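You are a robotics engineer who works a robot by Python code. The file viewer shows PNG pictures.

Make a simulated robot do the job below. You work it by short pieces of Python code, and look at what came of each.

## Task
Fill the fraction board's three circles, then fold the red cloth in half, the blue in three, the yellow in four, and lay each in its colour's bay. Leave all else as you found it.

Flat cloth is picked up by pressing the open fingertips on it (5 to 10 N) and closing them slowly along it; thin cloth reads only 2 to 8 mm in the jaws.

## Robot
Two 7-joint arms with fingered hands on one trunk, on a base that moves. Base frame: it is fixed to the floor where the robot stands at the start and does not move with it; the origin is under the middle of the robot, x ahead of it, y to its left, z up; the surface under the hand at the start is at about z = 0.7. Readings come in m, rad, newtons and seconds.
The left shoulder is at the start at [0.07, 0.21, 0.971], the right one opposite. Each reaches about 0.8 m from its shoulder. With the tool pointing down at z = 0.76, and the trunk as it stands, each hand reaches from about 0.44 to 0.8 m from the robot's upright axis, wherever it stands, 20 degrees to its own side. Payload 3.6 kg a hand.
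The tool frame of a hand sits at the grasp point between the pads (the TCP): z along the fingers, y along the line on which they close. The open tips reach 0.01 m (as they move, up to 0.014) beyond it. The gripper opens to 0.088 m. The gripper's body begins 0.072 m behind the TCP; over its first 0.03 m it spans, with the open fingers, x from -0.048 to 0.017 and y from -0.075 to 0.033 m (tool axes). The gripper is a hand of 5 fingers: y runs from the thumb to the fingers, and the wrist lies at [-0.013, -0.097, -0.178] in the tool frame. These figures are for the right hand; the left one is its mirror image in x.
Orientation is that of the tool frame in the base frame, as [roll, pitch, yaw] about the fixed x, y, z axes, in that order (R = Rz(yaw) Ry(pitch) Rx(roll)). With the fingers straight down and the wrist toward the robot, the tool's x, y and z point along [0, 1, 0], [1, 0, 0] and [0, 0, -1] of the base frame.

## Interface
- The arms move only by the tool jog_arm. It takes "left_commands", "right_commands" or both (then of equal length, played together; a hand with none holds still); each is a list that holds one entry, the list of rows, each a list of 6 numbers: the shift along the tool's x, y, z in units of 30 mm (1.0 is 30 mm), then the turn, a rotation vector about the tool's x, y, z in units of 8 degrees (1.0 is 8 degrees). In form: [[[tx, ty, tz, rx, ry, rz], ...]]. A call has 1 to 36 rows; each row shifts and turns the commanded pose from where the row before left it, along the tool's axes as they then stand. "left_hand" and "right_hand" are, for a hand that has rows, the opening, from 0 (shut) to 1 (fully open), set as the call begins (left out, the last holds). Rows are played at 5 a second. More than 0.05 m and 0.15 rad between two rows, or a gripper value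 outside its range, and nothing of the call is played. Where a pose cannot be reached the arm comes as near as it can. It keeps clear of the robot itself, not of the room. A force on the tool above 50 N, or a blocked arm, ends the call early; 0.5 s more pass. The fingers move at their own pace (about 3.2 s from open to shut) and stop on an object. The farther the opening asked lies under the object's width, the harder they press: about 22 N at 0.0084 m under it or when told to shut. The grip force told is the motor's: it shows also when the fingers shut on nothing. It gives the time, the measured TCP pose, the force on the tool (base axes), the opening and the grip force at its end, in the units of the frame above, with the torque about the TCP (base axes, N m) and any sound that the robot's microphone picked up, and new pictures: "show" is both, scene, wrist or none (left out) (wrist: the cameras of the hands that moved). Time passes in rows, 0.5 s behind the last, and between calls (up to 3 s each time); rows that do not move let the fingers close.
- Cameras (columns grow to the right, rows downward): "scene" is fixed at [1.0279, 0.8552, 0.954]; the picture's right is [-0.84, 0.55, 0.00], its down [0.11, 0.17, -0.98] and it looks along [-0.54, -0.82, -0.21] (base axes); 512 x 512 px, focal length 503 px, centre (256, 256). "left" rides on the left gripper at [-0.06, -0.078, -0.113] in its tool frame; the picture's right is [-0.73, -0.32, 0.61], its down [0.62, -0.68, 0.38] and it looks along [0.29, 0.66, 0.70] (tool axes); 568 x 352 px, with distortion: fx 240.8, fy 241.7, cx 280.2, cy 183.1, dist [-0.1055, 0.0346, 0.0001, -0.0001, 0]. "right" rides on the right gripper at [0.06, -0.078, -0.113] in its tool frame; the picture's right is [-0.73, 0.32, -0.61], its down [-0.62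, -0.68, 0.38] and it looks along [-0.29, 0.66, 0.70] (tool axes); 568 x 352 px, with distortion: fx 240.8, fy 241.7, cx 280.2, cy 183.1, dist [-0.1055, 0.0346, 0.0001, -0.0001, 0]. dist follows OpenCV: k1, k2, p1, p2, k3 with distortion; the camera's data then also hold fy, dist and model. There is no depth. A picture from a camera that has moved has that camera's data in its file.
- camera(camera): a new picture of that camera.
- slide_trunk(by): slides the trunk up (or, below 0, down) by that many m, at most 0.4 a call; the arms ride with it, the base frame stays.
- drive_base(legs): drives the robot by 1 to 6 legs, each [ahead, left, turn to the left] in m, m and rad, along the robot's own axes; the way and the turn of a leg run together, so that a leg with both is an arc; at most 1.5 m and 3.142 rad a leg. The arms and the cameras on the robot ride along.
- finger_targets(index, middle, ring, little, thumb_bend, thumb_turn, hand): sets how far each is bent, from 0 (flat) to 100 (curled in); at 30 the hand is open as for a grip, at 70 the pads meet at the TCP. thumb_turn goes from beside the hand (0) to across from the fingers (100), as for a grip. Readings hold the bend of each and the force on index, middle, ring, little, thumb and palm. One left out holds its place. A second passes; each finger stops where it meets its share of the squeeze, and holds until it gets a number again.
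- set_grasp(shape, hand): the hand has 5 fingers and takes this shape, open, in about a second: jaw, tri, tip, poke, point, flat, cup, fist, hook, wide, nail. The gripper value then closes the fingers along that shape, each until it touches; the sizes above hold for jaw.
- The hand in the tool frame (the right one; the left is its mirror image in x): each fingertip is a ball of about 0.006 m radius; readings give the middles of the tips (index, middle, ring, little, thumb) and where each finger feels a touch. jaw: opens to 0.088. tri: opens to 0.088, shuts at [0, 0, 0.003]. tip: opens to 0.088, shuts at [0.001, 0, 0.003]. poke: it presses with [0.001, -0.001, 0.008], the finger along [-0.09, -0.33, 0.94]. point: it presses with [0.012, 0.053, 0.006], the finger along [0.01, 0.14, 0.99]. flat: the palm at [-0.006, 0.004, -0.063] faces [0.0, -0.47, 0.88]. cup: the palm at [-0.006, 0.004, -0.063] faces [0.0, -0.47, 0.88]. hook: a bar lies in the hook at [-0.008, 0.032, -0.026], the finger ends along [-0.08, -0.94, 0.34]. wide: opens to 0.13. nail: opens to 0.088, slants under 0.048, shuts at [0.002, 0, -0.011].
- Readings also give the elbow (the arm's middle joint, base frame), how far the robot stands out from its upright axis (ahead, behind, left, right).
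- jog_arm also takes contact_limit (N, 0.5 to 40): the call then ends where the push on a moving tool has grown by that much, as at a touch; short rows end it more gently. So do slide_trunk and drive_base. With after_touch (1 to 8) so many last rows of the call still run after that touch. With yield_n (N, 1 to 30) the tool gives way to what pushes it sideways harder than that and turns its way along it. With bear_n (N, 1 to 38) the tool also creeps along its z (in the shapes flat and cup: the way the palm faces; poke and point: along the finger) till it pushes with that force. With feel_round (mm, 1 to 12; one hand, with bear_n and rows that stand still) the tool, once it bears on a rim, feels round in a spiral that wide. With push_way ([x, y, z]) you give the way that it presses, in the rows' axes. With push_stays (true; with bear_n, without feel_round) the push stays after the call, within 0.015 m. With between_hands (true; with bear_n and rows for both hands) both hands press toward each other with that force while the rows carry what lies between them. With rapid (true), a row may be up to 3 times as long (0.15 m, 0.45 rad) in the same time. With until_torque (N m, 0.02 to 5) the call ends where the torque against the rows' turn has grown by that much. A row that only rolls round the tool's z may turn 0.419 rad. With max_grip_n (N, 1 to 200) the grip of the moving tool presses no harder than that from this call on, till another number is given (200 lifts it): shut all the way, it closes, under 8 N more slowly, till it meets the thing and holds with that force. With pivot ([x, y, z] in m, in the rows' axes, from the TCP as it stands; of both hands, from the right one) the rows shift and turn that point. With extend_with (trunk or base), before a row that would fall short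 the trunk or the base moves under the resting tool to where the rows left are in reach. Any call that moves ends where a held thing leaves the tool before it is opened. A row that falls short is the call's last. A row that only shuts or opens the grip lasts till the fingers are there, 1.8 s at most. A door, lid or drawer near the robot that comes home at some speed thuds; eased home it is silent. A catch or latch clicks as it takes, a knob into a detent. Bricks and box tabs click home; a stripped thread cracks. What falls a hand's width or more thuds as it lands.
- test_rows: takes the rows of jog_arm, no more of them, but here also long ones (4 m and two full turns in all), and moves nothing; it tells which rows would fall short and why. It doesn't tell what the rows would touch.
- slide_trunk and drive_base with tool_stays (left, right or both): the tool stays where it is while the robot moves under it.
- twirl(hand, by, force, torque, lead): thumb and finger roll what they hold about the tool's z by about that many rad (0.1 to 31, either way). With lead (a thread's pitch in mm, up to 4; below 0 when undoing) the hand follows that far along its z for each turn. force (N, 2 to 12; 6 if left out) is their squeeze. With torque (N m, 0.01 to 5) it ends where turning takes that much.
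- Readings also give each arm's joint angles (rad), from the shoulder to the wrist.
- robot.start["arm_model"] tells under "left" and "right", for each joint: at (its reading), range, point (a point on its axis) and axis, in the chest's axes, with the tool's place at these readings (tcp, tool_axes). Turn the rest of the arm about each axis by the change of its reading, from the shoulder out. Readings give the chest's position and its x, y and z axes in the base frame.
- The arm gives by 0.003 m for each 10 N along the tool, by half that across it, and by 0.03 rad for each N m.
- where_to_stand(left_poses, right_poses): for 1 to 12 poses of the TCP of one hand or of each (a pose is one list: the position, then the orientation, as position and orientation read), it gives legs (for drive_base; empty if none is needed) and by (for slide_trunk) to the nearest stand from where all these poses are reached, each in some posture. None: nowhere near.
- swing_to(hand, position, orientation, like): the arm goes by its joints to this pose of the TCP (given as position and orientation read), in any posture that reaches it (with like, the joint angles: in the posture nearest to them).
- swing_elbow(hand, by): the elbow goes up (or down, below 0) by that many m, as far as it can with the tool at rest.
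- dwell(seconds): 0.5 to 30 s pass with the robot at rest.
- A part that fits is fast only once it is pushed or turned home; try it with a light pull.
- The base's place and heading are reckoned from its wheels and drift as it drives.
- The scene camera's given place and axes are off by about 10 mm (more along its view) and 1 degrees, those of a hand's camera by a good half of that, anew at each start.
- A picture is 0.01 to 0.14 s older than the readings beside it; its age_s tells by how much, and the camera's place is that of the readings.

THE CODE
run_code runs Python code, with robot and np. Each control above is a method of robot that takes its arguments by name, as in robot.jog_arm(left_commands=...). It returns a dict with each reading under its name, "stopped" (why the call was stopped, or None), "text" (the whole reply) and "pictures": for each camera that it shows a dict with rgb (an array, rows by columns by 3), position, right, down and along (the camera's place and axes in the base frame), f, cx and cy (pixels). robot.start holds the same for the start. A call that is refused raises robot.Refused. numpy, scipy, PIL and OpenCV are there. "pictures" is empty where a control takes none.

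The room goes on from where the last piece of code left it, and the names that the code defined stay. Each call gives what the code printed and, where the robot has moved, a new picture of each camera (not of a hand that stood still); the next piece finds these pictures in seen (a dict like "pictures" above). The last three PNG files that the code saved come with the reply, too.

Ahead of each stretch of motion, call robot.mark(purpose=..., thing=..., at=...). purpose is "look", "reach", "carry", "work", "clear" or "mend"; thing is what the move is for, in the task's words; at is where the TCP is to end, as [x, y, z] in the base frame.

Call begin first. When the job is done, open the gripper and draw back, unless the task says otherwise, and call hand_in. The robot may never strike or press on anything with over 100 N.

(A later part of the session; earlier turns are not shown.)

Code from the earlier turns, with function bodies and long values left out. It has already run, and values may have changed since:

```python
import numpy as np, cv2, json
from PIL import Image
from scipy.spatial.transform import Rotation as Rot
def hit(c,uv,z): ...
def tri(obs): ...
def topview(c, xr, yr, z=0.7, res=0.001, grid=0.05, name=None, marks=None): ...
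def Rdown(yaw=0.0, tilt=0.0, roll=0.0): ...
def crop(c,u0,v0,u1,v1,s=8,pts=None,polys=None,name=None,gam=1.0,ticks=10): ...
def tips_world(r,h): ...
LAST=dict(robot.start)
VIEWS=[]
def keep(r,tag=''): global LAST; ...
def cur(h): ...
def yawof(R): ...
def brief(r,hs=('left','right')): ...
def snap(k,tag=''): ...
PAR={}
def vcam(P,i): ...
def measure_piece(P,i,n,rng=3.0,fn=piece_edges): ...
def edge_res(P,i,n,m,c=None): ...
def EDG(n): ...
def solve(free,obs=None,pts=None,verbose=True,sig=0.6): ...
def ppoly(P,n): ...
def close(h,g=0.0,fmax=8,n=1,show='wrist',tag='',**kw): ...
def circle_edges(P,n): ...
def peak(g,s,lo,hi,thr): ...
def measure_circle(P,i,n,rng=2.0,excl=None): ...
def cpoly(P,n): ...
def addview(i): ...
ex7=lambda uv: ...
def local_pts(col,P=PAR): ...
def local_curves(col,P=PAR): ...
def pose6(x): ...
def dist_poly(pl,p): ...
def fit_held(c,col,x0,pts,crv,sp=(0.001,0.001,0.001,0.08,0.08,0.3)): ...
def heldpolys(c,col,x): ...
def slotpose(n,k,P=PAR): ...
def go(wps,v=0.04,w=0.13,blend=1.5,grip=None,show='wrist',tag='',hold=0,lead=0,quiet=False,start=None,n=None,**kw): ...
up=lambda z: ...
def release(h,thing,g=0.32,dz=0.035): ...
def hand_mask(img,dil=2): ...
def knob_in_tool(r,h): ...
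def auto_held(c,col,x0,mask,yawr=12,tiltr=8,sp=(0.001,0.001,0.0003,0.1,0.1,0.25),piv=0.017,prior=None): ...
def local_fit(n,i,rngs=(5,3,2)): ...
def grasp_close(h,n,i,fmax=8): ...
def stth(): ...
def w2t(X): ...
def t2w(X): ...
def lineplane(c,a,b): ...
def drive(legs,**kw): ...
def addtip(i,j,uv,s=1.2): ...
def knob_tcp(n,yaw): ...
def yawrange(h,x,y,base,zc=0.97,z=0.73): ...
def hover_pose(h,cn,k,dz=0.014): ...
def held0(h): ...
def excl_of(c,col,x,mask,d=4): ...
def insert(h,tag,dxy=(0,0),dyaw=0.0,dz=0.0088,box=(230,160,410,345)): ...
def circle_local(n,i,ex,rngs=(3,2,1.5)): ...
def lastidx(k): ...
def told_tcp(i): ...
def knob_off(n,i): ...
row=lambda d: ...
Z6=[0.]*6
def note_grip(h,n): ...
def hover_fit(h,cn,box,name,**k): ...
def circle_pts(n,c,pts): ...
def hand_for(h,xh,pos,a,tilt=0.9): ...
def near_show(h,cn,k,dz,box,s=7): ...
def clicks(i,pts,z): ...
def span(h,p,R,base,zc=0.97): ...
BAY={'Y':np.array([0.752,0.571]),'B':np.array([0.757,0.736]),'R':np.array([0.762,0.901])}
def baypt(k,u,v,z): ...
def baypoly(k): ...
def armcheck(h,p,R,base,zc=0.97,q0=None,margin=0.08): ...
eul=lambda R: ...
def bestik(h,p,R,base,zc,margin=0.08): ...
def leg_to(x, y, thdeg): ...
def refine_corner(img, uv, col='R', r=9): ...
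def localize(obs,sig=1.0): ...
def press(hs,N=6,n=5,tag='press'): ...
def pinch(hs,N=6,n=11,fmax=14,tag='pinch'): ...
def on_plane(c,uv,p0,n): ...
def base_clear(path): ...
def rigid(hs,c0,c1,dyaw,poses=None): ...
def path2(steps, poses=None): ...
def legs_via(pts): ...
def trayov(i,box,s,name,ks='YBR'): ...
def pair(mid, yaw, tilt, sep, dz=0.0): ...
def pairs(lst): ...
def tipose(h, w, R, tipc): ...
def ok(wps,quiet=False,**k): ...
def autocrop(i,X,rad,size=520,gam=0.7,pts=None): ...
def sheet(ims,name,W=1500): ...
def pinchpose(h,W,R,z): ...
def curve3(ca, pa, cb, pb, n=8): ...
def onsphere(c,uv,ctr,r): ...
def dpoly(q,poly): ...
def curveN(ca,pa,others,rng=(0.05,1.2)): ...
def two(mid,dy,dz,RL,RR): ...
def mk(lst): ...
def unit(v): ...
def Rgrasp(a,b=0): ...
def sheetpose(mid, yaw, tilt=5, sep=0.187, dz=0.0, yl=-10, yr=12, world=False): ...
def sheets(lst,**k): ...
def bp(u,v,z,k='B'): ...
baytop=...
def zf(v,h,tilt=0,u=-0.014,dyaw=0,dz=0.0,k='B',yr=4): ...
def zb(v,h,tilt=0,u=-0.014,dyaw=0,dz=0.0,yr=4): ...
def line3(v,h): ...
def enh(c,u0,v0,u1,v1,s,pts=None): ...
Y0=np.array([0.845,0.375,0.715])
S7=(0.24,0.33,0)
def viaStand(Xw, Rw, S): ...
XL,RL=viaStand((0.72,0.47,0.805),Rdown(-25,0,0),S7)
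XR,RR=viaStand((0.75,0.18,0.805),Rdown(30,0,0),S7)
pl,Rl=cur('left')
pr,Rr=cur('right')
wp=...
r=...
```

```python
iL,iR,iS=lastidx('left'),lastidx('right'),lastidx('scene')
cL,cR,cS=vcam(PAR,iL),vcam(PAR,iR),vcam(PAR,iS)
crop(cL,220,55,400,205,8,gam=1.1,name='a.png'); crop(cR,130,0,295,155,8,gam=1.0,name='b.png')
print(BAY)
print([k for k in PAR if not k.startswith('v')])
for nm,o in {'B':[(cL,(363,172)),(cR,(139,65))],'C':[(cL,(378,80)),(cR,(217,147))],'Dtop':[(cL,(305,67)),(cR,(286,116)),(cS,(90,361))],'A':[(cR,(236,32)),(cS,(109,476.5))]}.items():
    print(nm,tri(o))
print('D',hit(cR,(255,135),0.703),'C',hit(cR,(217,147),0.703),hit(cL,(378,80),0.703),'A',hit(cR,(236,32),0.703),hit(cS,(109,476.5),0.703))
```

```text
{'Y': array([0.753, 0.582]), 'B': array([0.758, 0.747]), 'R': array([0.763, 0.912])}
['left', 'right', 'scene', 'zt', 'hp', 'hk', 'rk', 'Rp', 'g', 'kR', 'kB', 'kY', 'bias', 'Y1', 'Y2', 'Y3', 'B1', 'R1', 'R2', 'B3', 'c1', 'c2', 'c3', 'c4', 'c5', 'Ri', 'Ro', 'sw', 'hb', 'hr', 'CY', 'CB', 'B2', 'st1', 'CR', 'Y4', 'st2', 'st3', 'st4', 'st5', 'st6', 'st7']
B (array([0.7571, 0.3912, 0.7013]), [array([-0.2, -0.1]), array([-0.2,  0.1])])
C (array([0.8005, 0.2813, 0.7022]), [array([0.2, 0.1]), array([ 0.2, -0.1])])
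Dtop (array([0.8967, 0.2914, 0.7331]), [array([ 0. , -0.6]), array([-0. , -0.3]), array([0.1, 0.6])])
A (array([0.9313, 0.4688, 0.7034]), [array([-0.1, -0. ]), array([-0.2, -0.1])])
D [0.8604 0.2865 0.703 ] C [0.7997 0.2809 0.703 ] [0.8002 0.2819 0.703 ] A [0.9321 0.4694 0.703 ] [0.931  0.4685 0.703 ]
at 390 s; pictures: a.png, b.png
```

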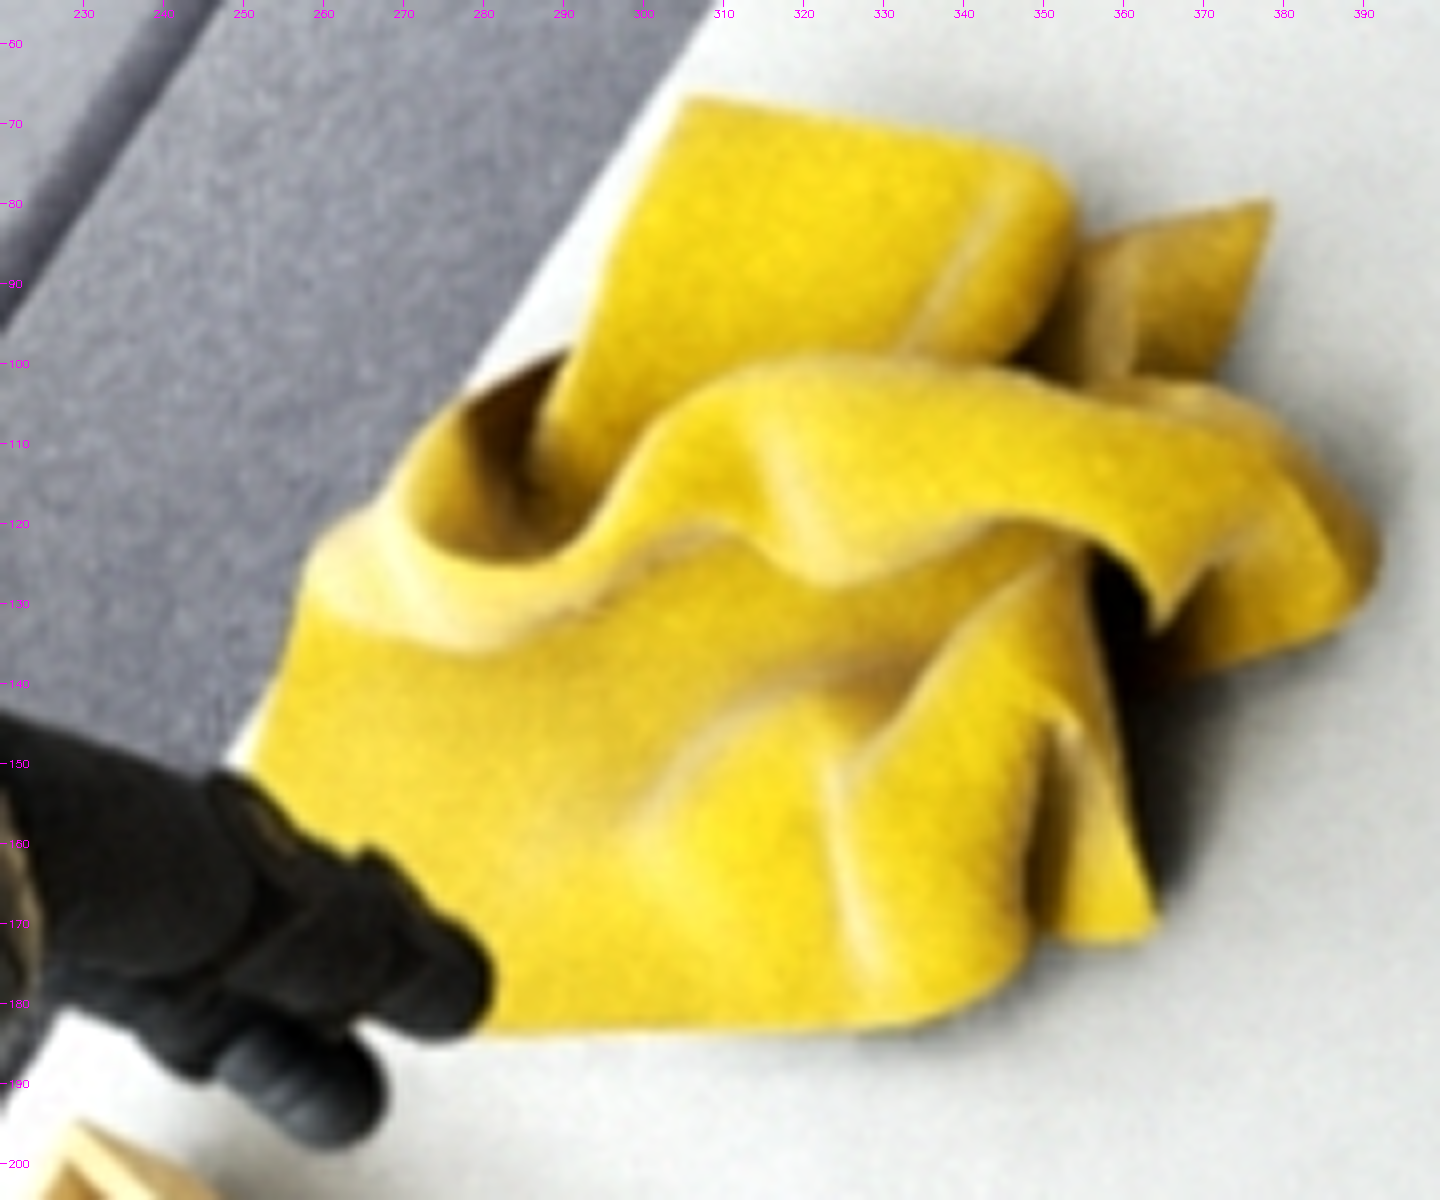

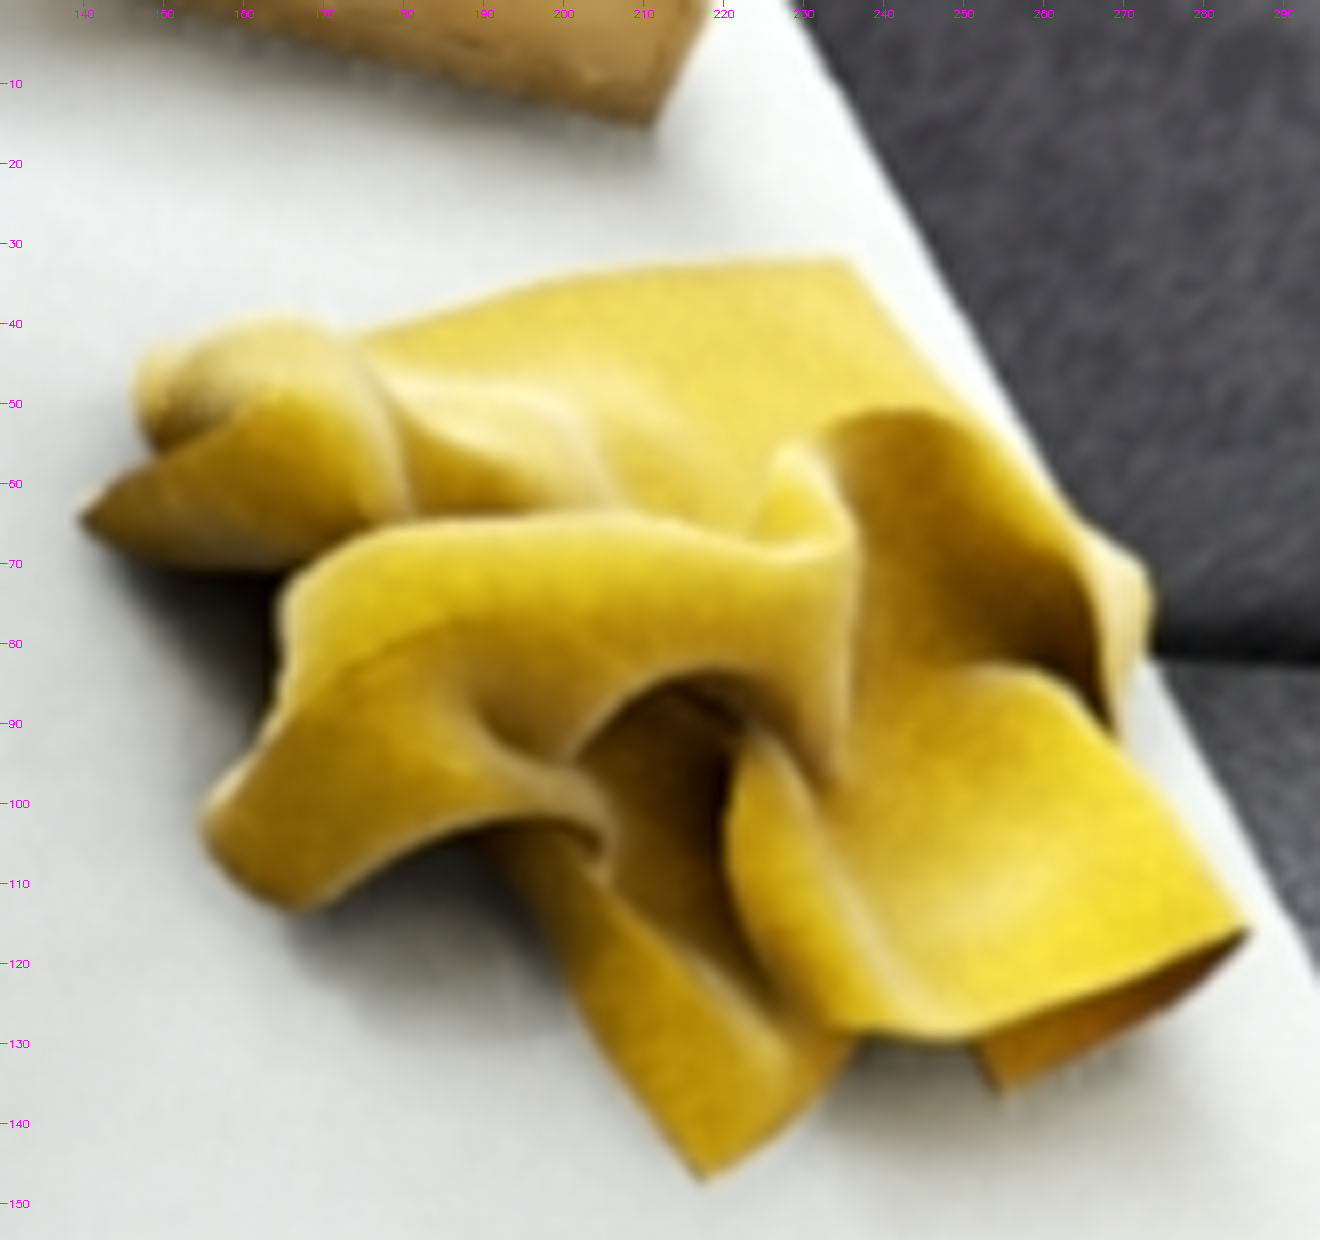

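```python
c62=vcam(PAR,62); c144=vcam(PAR,144); c135=vcam(PAR,135); c78=vcam(PAR,78)
print('B-C edge from B'); print(curveN(cR,np.array([(141,66),(145,68),(150,70),(158,70.5),(166,71)],float),[(cL,np.array([(364,171),(363,165),(360,150),(357,135),(355,123)],float))],rng=(0.15,0.5)))
print('ridge at B'); print(curveN(cR,np.array([(145,59),(150,56),(158,52),(165,49)],float),[(cL,np.array([(364,171),(360,160),(356,150),(353,145),(349,141)],float))],rng=(0.15,0.5)))
print('side edge',hit(cL,(352,172),0.703),hit(cL,(358,172.5),0.703))
print('C edges',hit(cR,(208,133),0.703),hit(cR,(202,122),0.703),'|',hit(cL,(375,90),0.703),hit(cL,(372,100),0.703))
print(curveN(cR,np.array([(223,143),(229,138),(233,133),(237,129)],float),[(cL,np.array([(378,80),(368,82),(360,83.5),(354,85)],float))],rng=(0.15,0.5)))
sheet([crop(c62,310,60,410,160,7,gam=1.0),crop(c62,440,0,565,80,6,gam=1.0)],'a.png',1500)
```

```text
B-C edge from B
[[0.7575 0.3874 0.704  0.0074]
 [0.7601 0.384  0.7051 0.039 ]
 [0.7633 0.3796 0.7072 0.0614]
 [0.767  0.3721 0.715  0.0462]
 [0.7706 0.3648 0.7225 0.1111]]
ridge at B
[[0.758  0.3847 0.7167 0.01  ]
 [0.7601 0.3813 0.7244 0.0192]
 [0.7644 0.3778 0.7336 0.1879]
 [0.7699 0.3773 0.7385 4.6912]]
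side edge [0.767 0.396 0.703] [0.7606 0.3941 0.703 ]
C edges [0.7972 0.2991 0.703 ] [0.7966 0.3134 0.703 ] | [0.7965 0.2959 0.703 ] [0.7928 0.3095 0.703 ]
[[0.81   0.2845 0.7022 0.0099]
 [0.8204 0.2888 0.703  0.0402]
 [0.8276 0.2932 0.7049 0.3311]
 [0.8309 0.2945 0.7107 5.445 ]]
at 390 s; pictures: a.png
```

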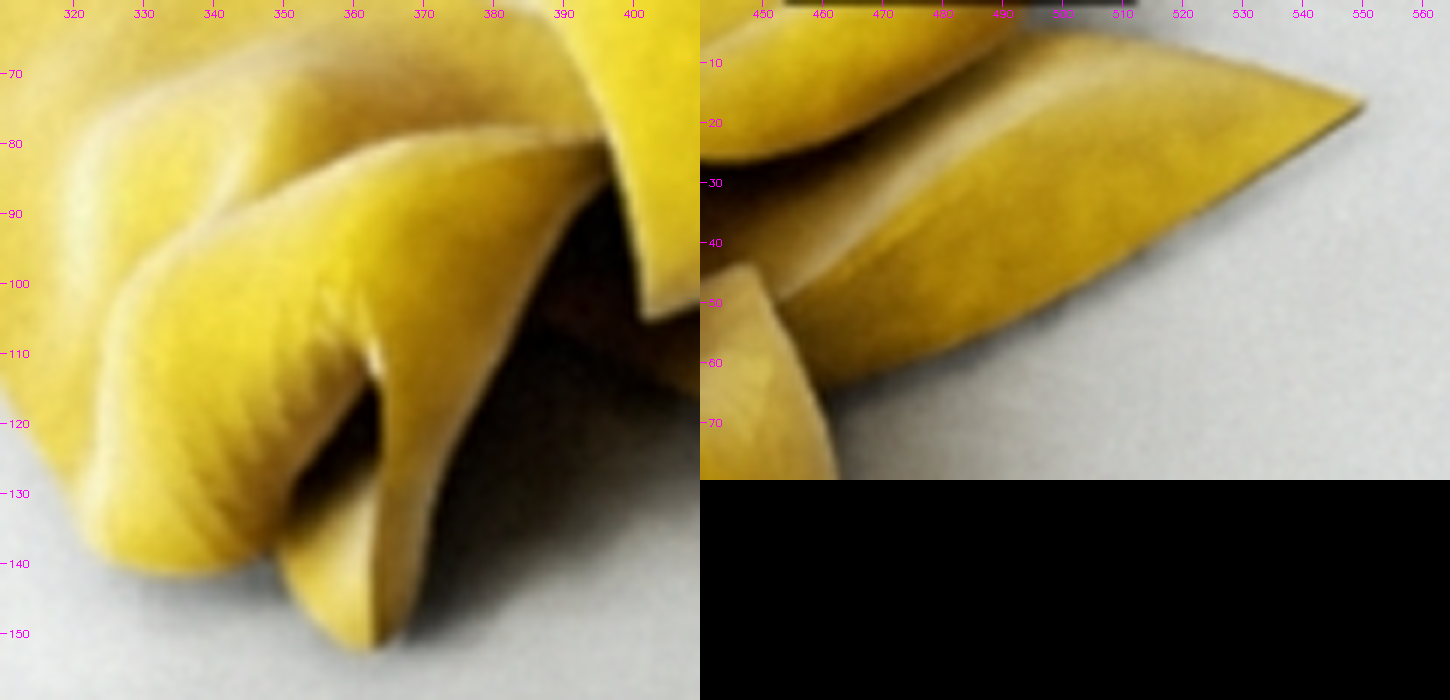

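```python
th=np.array([0,-0.0085,0.003])
RLh=Rdown(-25,15,0); RRh=Rdown(25,15,0)
HL=np.array([0.842,0.430,0.0]); HC=np.array([0.8075,0.2945,0.0])
def tp(h,W,z,R): return tipose(h,[W[0],W[1],z],R,th)
wp={'left':[(tp('left',HL+[-0.02,0.01,0],0.785,RLh),RLh),(tp('left',HL,0.765,RLh),RLh)],'right':[(tp('right',HC+[-0.015,-0.03,0],0.785,RRh),RRh),(tp('right',HC+[-0.003,-0.003,0],0.765,RRh),RRh)]}
wp2={h:wp[h]+[(tp(h,W,0.712,R),R)] for h,W,R in (('left',HL,RLh),('right',HC,RRh))}
robot.mark(purpose='reach',thing='yellow cloth',at=list(wp2['right'][-1][0]))
if ok(wp2,v=0.02):
    r=go(wp,v=0.012,grip={'left':0.03,'right':0.03},show='both',tag='overYc',max_grip_n=8)
    for h in ('left','right'): print(h,LAST[h+'_fingertips'],tips_world(LAST,h)[[0,1,4]])
    sheet([autocrop(lastidx('left'),(0.80,0.40,0.71),0.07,size=760,gam=1.0,pts=[(*HL[:2],0.703)]),autocrop(lastidx('right'),(0.81,0.30,0.71),0.06,size=760,gam=1.0,pts=[(*HC[:2],0.703)])],'a.png',1600)
```

```text
t=394.9 stopped=None
 left p=[0.8417 0.427  0.77  ] yaw=-25.2 zax=[ 0.233 -0.112 -0.966] F=[0.3 0.5 0.5] w=0.0033 gf=0.1 ff=[0.0, 0.0, 0.0, 0.1, 0.0, 0.1]
 right p=[0.8035 0.2934 0.7697] yaw=25.0 zax=[ 0.23   0.111 -0.967] F=[ 0.1  0.5 -0.9] w=0.0192 gf=0.0 ff=[0.0, 0.0, 0.1, 0.0, 0.1, 0.0]
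  | left joints allow a turn about the tool's z of: [0.349, -2.269]
  | right joints allow a turn about the tool's z of: [2.443, -0.524]
left [[-0.0079, 0.0073, 0.0035], [0.0065, 0.007, 0.0028], [0.0212, -0.0054, -0.0453], [0.0308, -0.0055, -0.052], [-0.0001, -0.0081, 0.0017]] [[0.8455 0.4165 0.7685]
 [0.8512 0.4297 0.7691]
 [0.835  0.43   0.7663]]
right [[0.007, 0.0374, 0.0039], [-0.0063, 0.0074, 0.0042], [-0.0212, -0.006, -0.046], [-0.031, -0.0072, -0.0519], [-0.0002, -0.0077, 0.0025]] [[0.8342 0.3155 0.7755]
 [0.8136 0.2912 0.7675]
 [0.7974 0.2903 0.7653]]
at 395 s; pictures: scene, right, left, a.png
```

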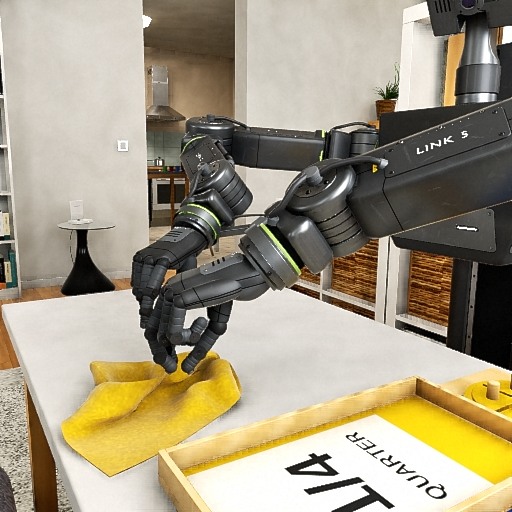

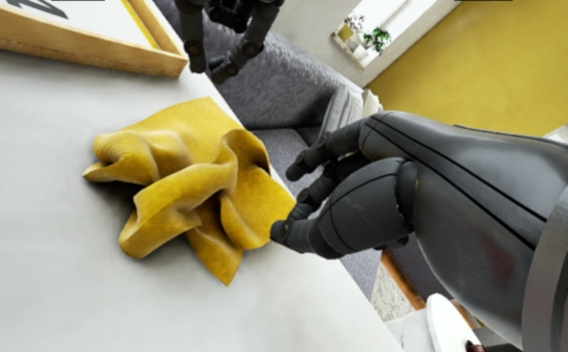

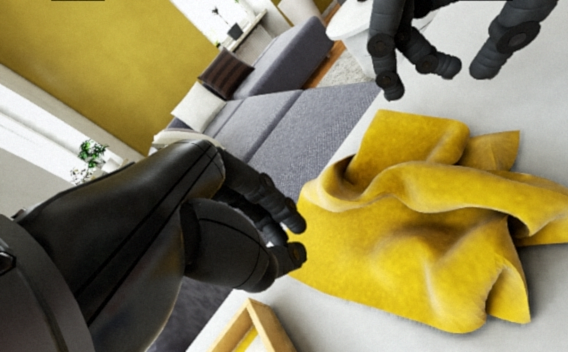

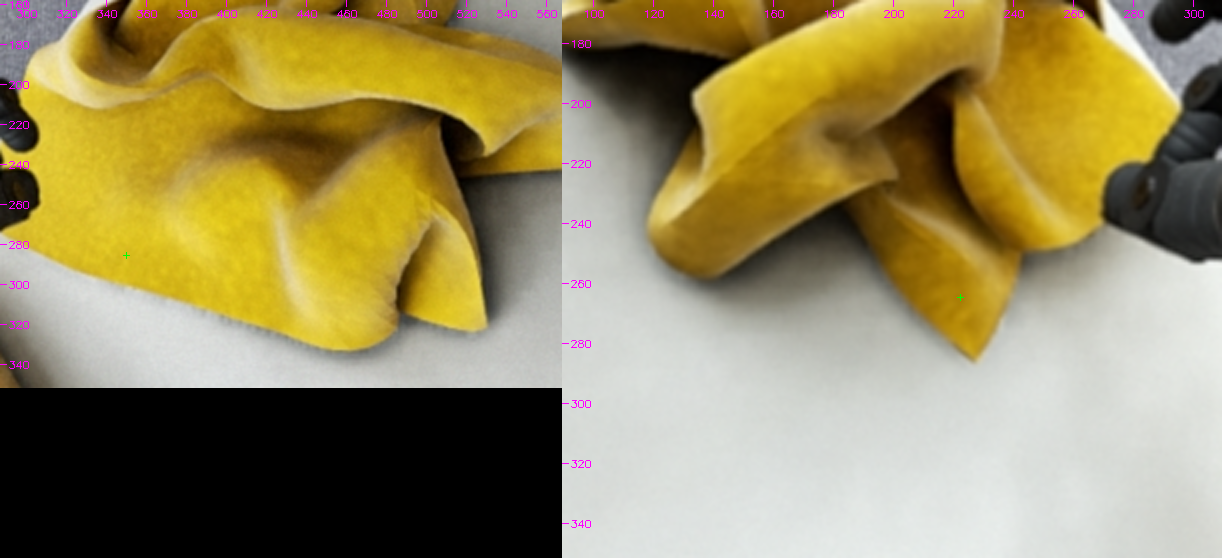

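```python
print(LAST['text'])
print(tips_world(LAST,'left')[4], t2w(cur('left')[0]), t2w(cur('right')[0]))
r=robot.camera(camera='right'); print(r.keys()); print(r['text'][:600])
Image.fromarray(np.asarray(r['pictures']['right']['rgb'])).save('a.png')
```

```text
t: 394.9
left_position: [0.8417, 0.427, 0.77]
left_orientation: [2.88, 0.002, 1.131]
left_ft_force: [0.3, 0.5, 0.5]
left_wrist_torque: [-0.04, 0.06, -0.05]
left_width: 0.0033
left_gripper_force: 0.1
left_shape: tri
left_bend: [68.0, 69.0, 95.0, 96.0, 68.0, 100.0]
left_finger forces: [0.0, 0.0, 0.0, 0.1, 0.0, 0.1]
left_fingertips: [[-0.0079, 0.0073, 0.0035], [0.0065, 0.007, 0.0028], [0.0212, -0.0054, -0.0453], [0.0308, -0.0055, -0.052], [-0.0001, -0.0081, 0.0017]]
left_joint angles: [1.799, 0.679, -2.044, 1.78, 0.778, -0.602, 1.208]
left_elbow: [0.554, 0.72, 1.016]
right_position: [0.8035, 0.2934, 0.7697]
right_orientation: [2.883, -0.003, 2.008]
right_ft_force: [0.1, 0.5, -0.9]
right_wrist_torque: [-0.01, -0.06, -0.03]
right_width: 0.0192
right_gripper_force: 0.0
right_shape: tri
right_bend: [42.0, 68.0, 95.0, 96.0, 69.0, 100.0]
right_finger forces: [0.0, 0.0, 0.1, 0.0, 0.1, 0.0]
right_fingertips: [[0.007, 0.0374, 0.0039], [-0.0063, 0.0074, 0.0042], [-0.0212, -0.006, -0.046], [-0.031, -0.0072, -0.0519], [-0.0002, -0.0077, 0.0025]]
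right_joint angles: [1.696, 0.642, -1.895, 1.911, 0.682, -0.815, 1.293]
right_elbow: [0.564, -0.035, 0.995]
left joints allow a turn about the tool's z of: [0.349, -2.269]
right joints allow a turn about the tool's z of: [2.443, -0.524]
trunk travel left (down, up): [-0.508, 0.432]
robot x, y, heading: [0.2298, 0.3366, -0.002]
stands out: [0.65, 0.27, 0.46, 0.44]
chest position: [0.2357, 0.3369, 0.9712]
chest axes: [[1.0, 0.0006, -0.0033], [-0.0006, 1.0, -0.0001], [0.0033, 0.0001, 1.0]]
[0.835  0.43   0.7663] [0.8487 0.4272 0.77  ] [0.811  0.2934 0.7697]
dict_keys(['stopped', 'text', 'taken', 'pictures'])
taken
at 396 s; pictures: a.png
```

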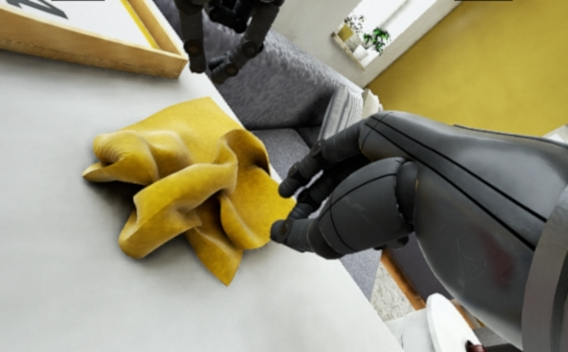

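```python
th=np.array([0,-0.008,0.002])
HL=np.array([0.842,0.428,0.0])
wp={'left':[(tp('left',HL,0.735,RLh),RLh)],'right':[(tp('right',HC+[-0.003,-0.003,0],0.74,RRh),RRh)]}
r=go(wp,v=0.008,grip={'right':0.03},show=None,tag='downY',quiet=True)
print(LAST['right_fingertips'])
if LAST['right_fingertips'][0][1]<0.012:
    wp={'left':[(tp('left',HL,0.710,RLh),RLh)],'right':[(tp('right',HC,0.710,RRh),RRh)]}
    r=go(wp,v=0.008,show=None,tag='downY')
    dn=lambda h:list(cur(h)[1].T@np.array([0,0,-1.]))
    r=keep(robot.jog_arm(left_commands=[[Z6]*5],bear_n=5,push_way=dn('left'),push_stays=True,show='both'),'holdY'); brief(r)
    snap('right','holdY')
    for h in ('left','right'): print(h,t2w(tips_world(LAST,h)[[0,1,4]]))
    sheet([autocrop(lastidx('left'),(0.80,0.40,0.71),0.07,size=760,gam=1.0),autocrop(lastidx('right'),(0.81,0.30,0.71),0.05,size=760,gam=1.0,pts=[(*HC[:2],0.703)])],'a.png',1600)
```

```text
[[0.0073, 0.0069, 0.0035], [-0.0063, 0.0074, 0.0042], [-0.0212, -0.006, -0.046], [-0.031, -0.0072, -0.0519], [-0.0002, -0.0077, 0.0025]]
t=399.4 stopped=None
 left p=[0.8413 0.4247 0.7147] yaw=-24.9 zax=[ 0.235 -0.107 -0.966] F=[0.8 0.1 0.4] w=0.0033 gf=0.0 ff=[0.1, 0.0, 0.1, 0.1, 0.0, 0.0]
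 right p=[0.8069 0.2978 0.7135] yaw=25.0 zax=[ 0.236  0.107 -0.966] F=[-0.1  0.7 -0.7] w=0.0033 gf=0.1 ff=[0.0, 0.0, 0.0, 0.0, 0.1, 0.0]
  | left joints allow a turn about the tool's z of: [0.524, -2.443]
  | right joints allow a turn about the tool's z of: [2.443, -0.698]
t=401.1 stopped=None
 left p=[0.8413 0.4251 0.7122] yaw=-24.9 zax=[ 0.236 -0.106 -0.966] F=[1.  0.8 5.2] w=0.0026 gf=0.2 ff=[0.0, 0.0, 0.1, 0.1, 0.1, 0.0]
 right p=[0.8068 0.298  0.7136] yaw=25.0 zax=[ 0.236  0.107 -0.966] F=[-0.1  1.1 -0.8] w=0.0033 gf=0.0 ff=[0.0, 0.0, 0.1, 0.1, 0.0, 0.0]
  | left joints allow a turn about the tool's z of: [0.524, -2.443]
left [[0.8523 0.4148 0.7107]
 [0.8578 0.4281 0.7113]
 [0.8437 0.4278 0.7093]]
right [[0.8181 0.3079 0.712 ]
 [0.8245 0.2958 0.7115]
 [0.8083 0.2949 0.7092]]
at 401 s; pictures: scene, right, left, a.png
```

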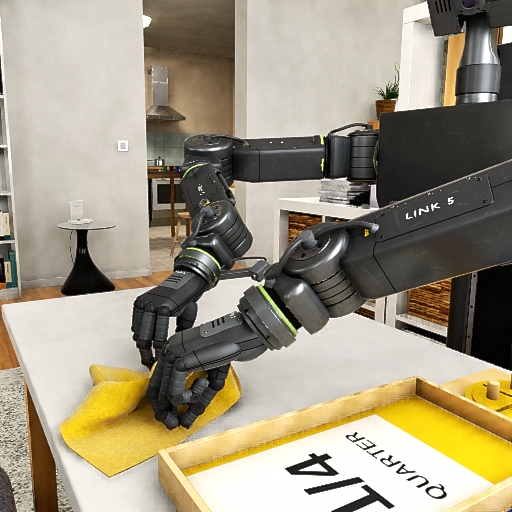

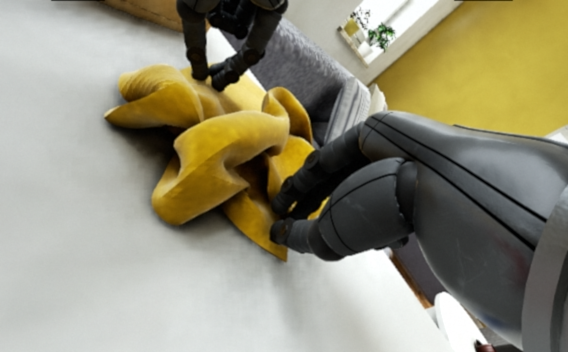

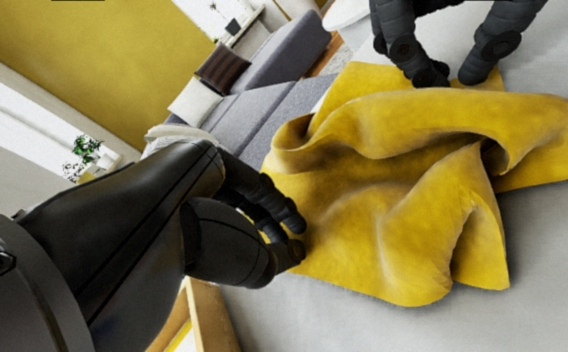

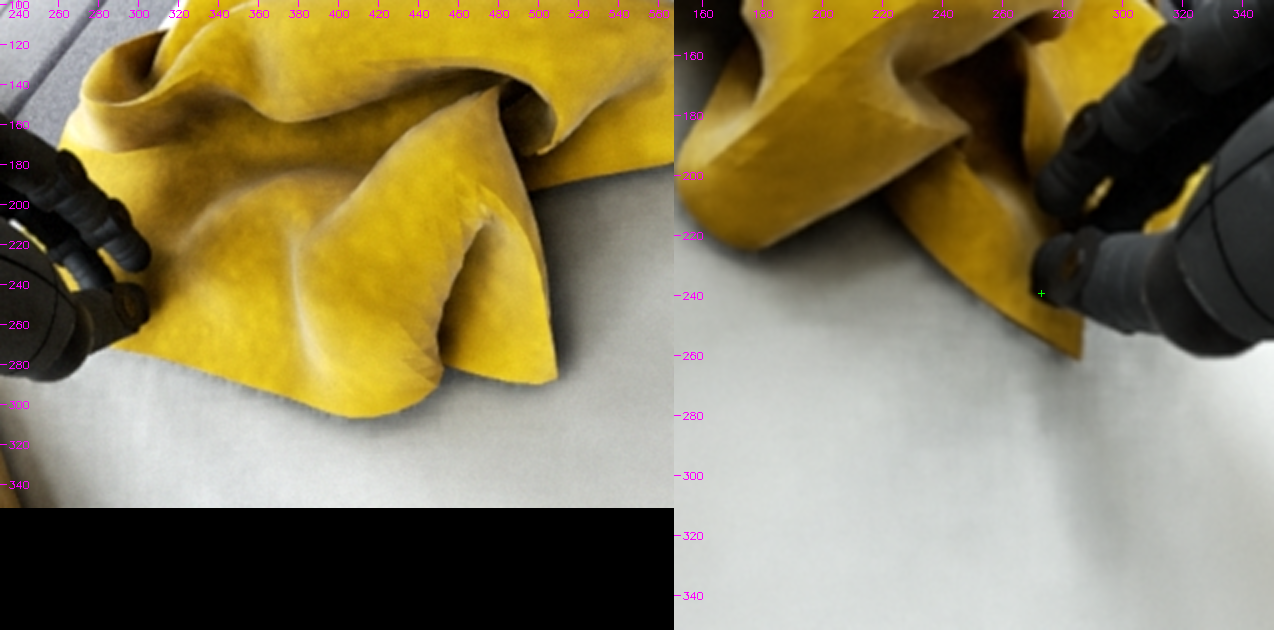

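```python
p,R=cur('right')
d=w2t(t2w(p)+[-0.052,-0.105,0])-p
robot.mark(purpose='work',thing='yellow cloth',at=list(p+d))
wp={'right':[(p+d,None)]}
if ok(wp,v=0.008):
    r=go(wp,v=0.008,bear_n=3,push_way=dn('right'),show='both',tag='drawC',lead=4); brief(r)
snap('left','drawC')
def ytop(name='b.png',z=0.704,xr=(0.58,0.98),yr=(0.10,0.50),cams=('left','right'),res=0.0006,marks=None):
    ims=[topview(vcam(PAR,lastidx(c)),xr,yr,z=z,res=res,grid=0.05,marks=marks) for c in cams]
    Image.fromarray(np.hstack(ims)).save(name)
sheet([cv2.resize(np.asarray(VIEWS[lastidx(k)]['c']['rgb']),None,fx=1.4,fy=1.4,interpolation=cv2.INTER_CUBIC) for k in ('left','right')],'a.png',1600)
```

```text
t=406.0 stopped=None
 right p=[0.7537 0.1935 0.713 ] yaw=25.0 zax=[ 0.237  0.108 -0.965] F=[0.  2.2 2.7] w=0.0030 gf=0.1 ff=[0.0, 0.1, 0.0, 0.0, 0.0, 0.1]
  | right joints allow a turn about the tool's z of: [1.92, -0.524]
t=406.0 stopped=None
 left p=[0.841  0.4245 0.713 ] yaw=-24.9 zax=[ 0.235 -0.107 -0.966] F=[0.6 0.6 4.7] w=0.0033 gf=0.0 ff=[0.0, 0.0, 0.2, 0.0, 0.0, 0.0]
 right p=[0.7537 0.1935 0.713 ] yaw=25.0 zax=[ 0.237  0.108 -0.965] F=[0.  2.2 2.7] w=0.0030 gf=0.1 ff=[0.0, 0.1, 0.0, 0.0, 0.0, 0.1]
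  | right joints allow a turn about the tool's z of: [1.92, -0.524]
at 406 s; pictures: scene, right, a.png
```

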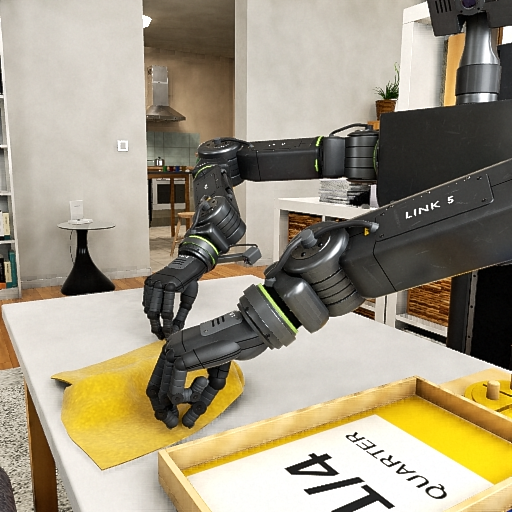

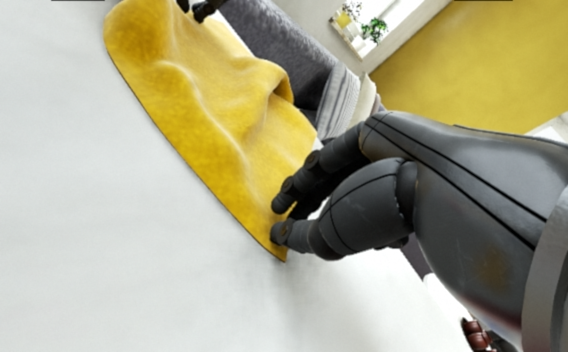

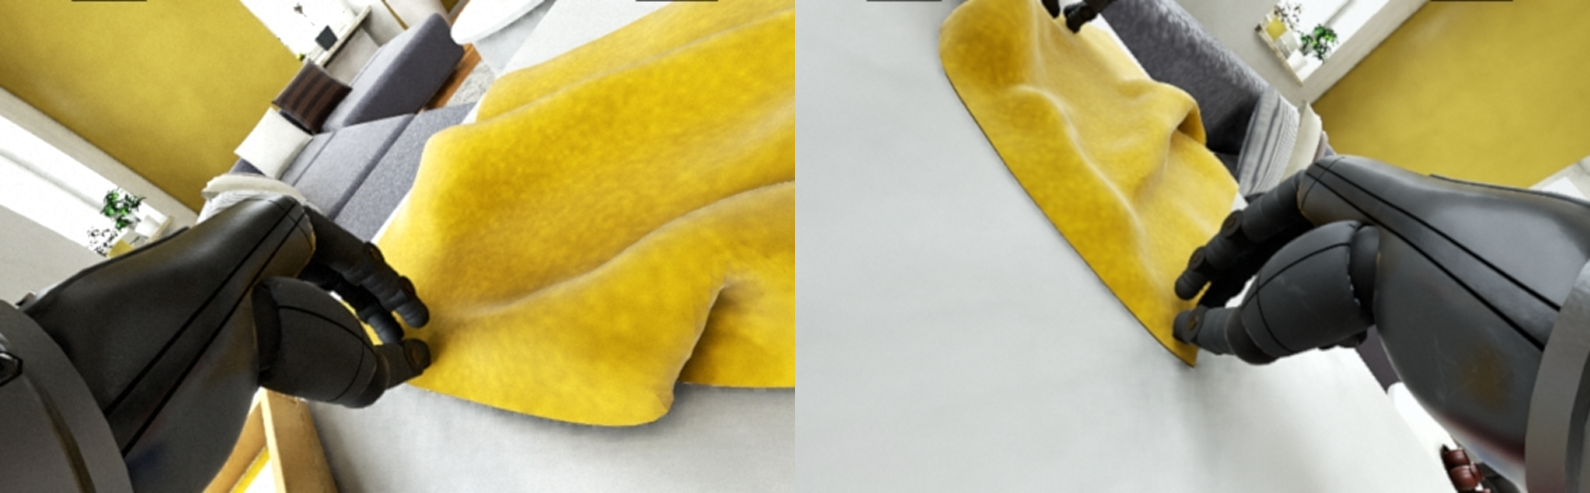

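```python
cL,cR,cS=[vcam(PAR,lastidx(k)) for k in ('left','right','scene')]
sheet([crop(cR,90,0,220,130,6),crop(cS,205,335,260,425,8,gam=1.2)],'a.png',1500)
crop(cS,40,330,255,480,6,gam=1.3,name='c.png')
ytop(cams=('left','right'))
print('B?',hit(cR,(104,40),0.703),hit(cR,(106,48),0.703),hit(cR,(110,58),0.703),'D',hit(cS,(51,378),0.703),'A',hit(cS,(103,469),0.703))
```

```text
B? [0.7308 0.3454 0.703 ] [0.7286 0.3379 0.703 ] [0.727  0.3291 0.703 ] D [0.9305 0.2428 0.703 ] A [0.9321 0.4557 0.703 ]
at 406 s; pictures: a.png, c.png, b.png
```

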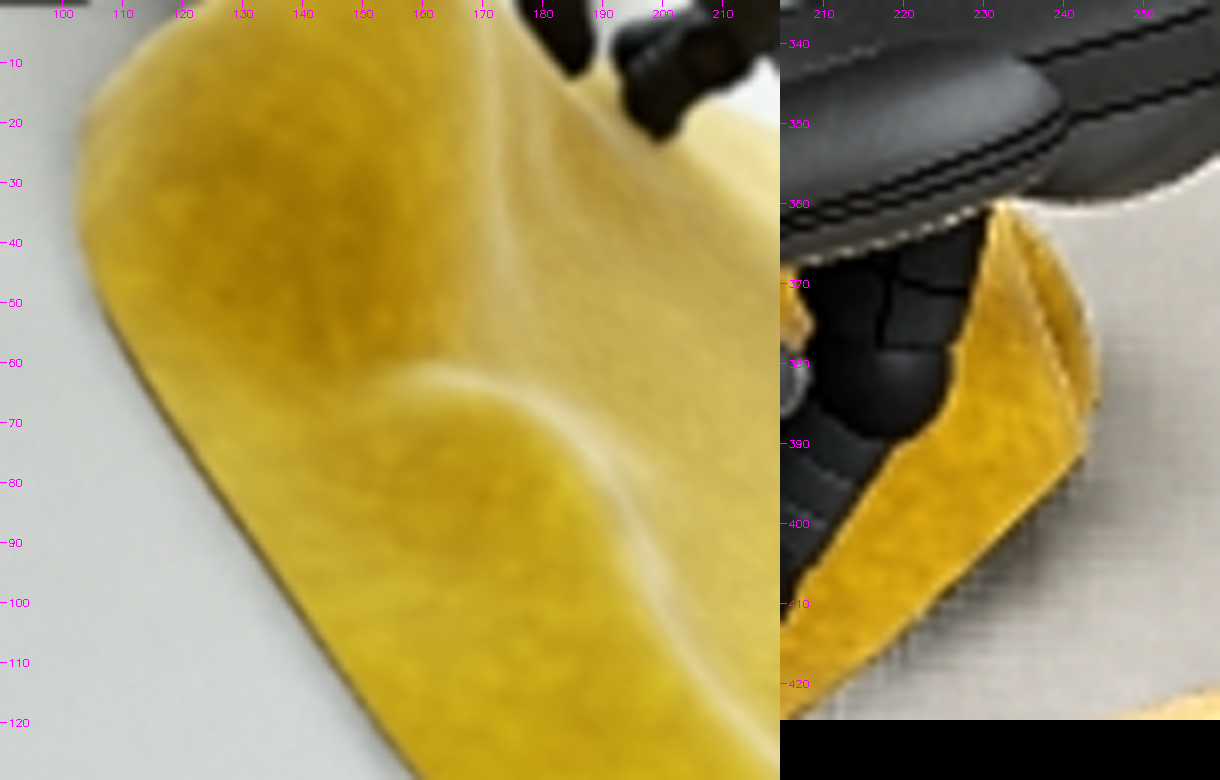

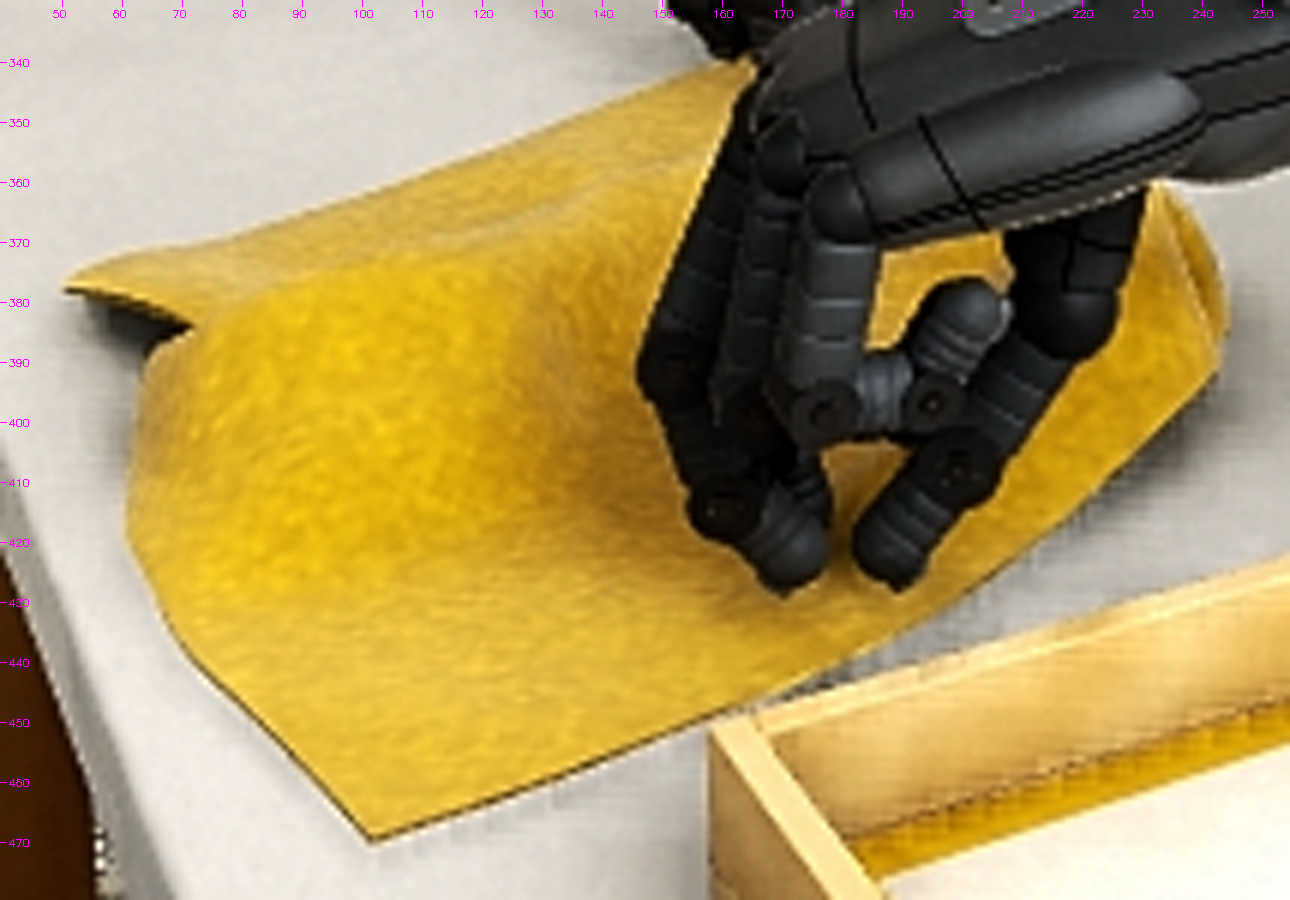

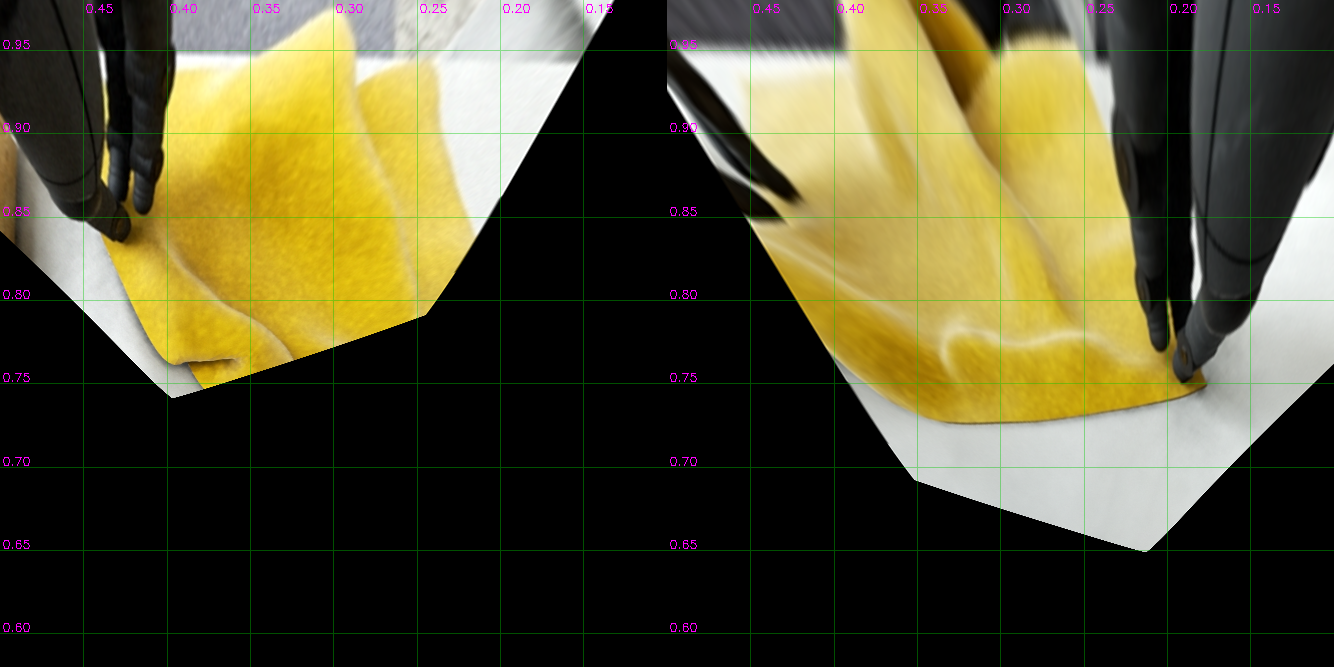

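```python
p,R=cur('left'); R2=Rdown(-30,10,0)
p2=tp('left',(0.755,0.435),0.765,R2)
robot.mark(purpose='reach',thing='yellow cloth',at=list(p2))
wp={'left':[(p+up(0.05),R),(p2,R2)]}
if ok(wp,v=[0.02,0.025]):
    r=go(wp,v=[0.02,0.025],show='both',tag='overB'); brief(r)
snap('right','overB')
cL,cR,cS=[vcam(PAR,lastidx(k)) for k in ('left','right','scene')]
sheet([autocrop(lastidx('left'),(0.77,0.37,0.71),0.06,size=900,gam=0.9),crop(cS,160,335,260,445,6,gam=1.2)],'a.png',1600)
ytop(cams=('left','right'))
```

```text
t=408.4 stopped=None
 left p=[0.7551 0.4315 0.7664] yaw=-30.0 zax=[ 0.155 -0.093 -0.984] F=[1.7 0.5 0.2] w=0.0033 gf=0.1 ff=[0.1, 0.0, 0.0, 0.1, 0.1, 0.1]
  | left joints allow a turn about the tool's z of: [0.349, -2.618]
t=408.4 stopped=None
 left p=[0.7551 0.4315 0.7664] yaw=-30.0 zax=[ 0.155 -0.093 -0.984] F=[1.7 0.5 0.2] w=0.0033 gf=0.1 ff=[0.1, 0.0, 0.0, 0.1, 0.1, 0.1]
 right p=[0.7536 0.1932 0.7126] yaw=25.0 zax=[ 0.236  0.107 -0.966] F=[-1.1  1.2  2.5] w=0.0037 gf=0.1 ff=[0.1, 0.1, 0.0, 0.0, 0.0, 0.0]
  | left joints allow a turn about the tool's z of: [0.349, -2.618]
at 408 s; pictures: scene, left, a.png, b.png
```

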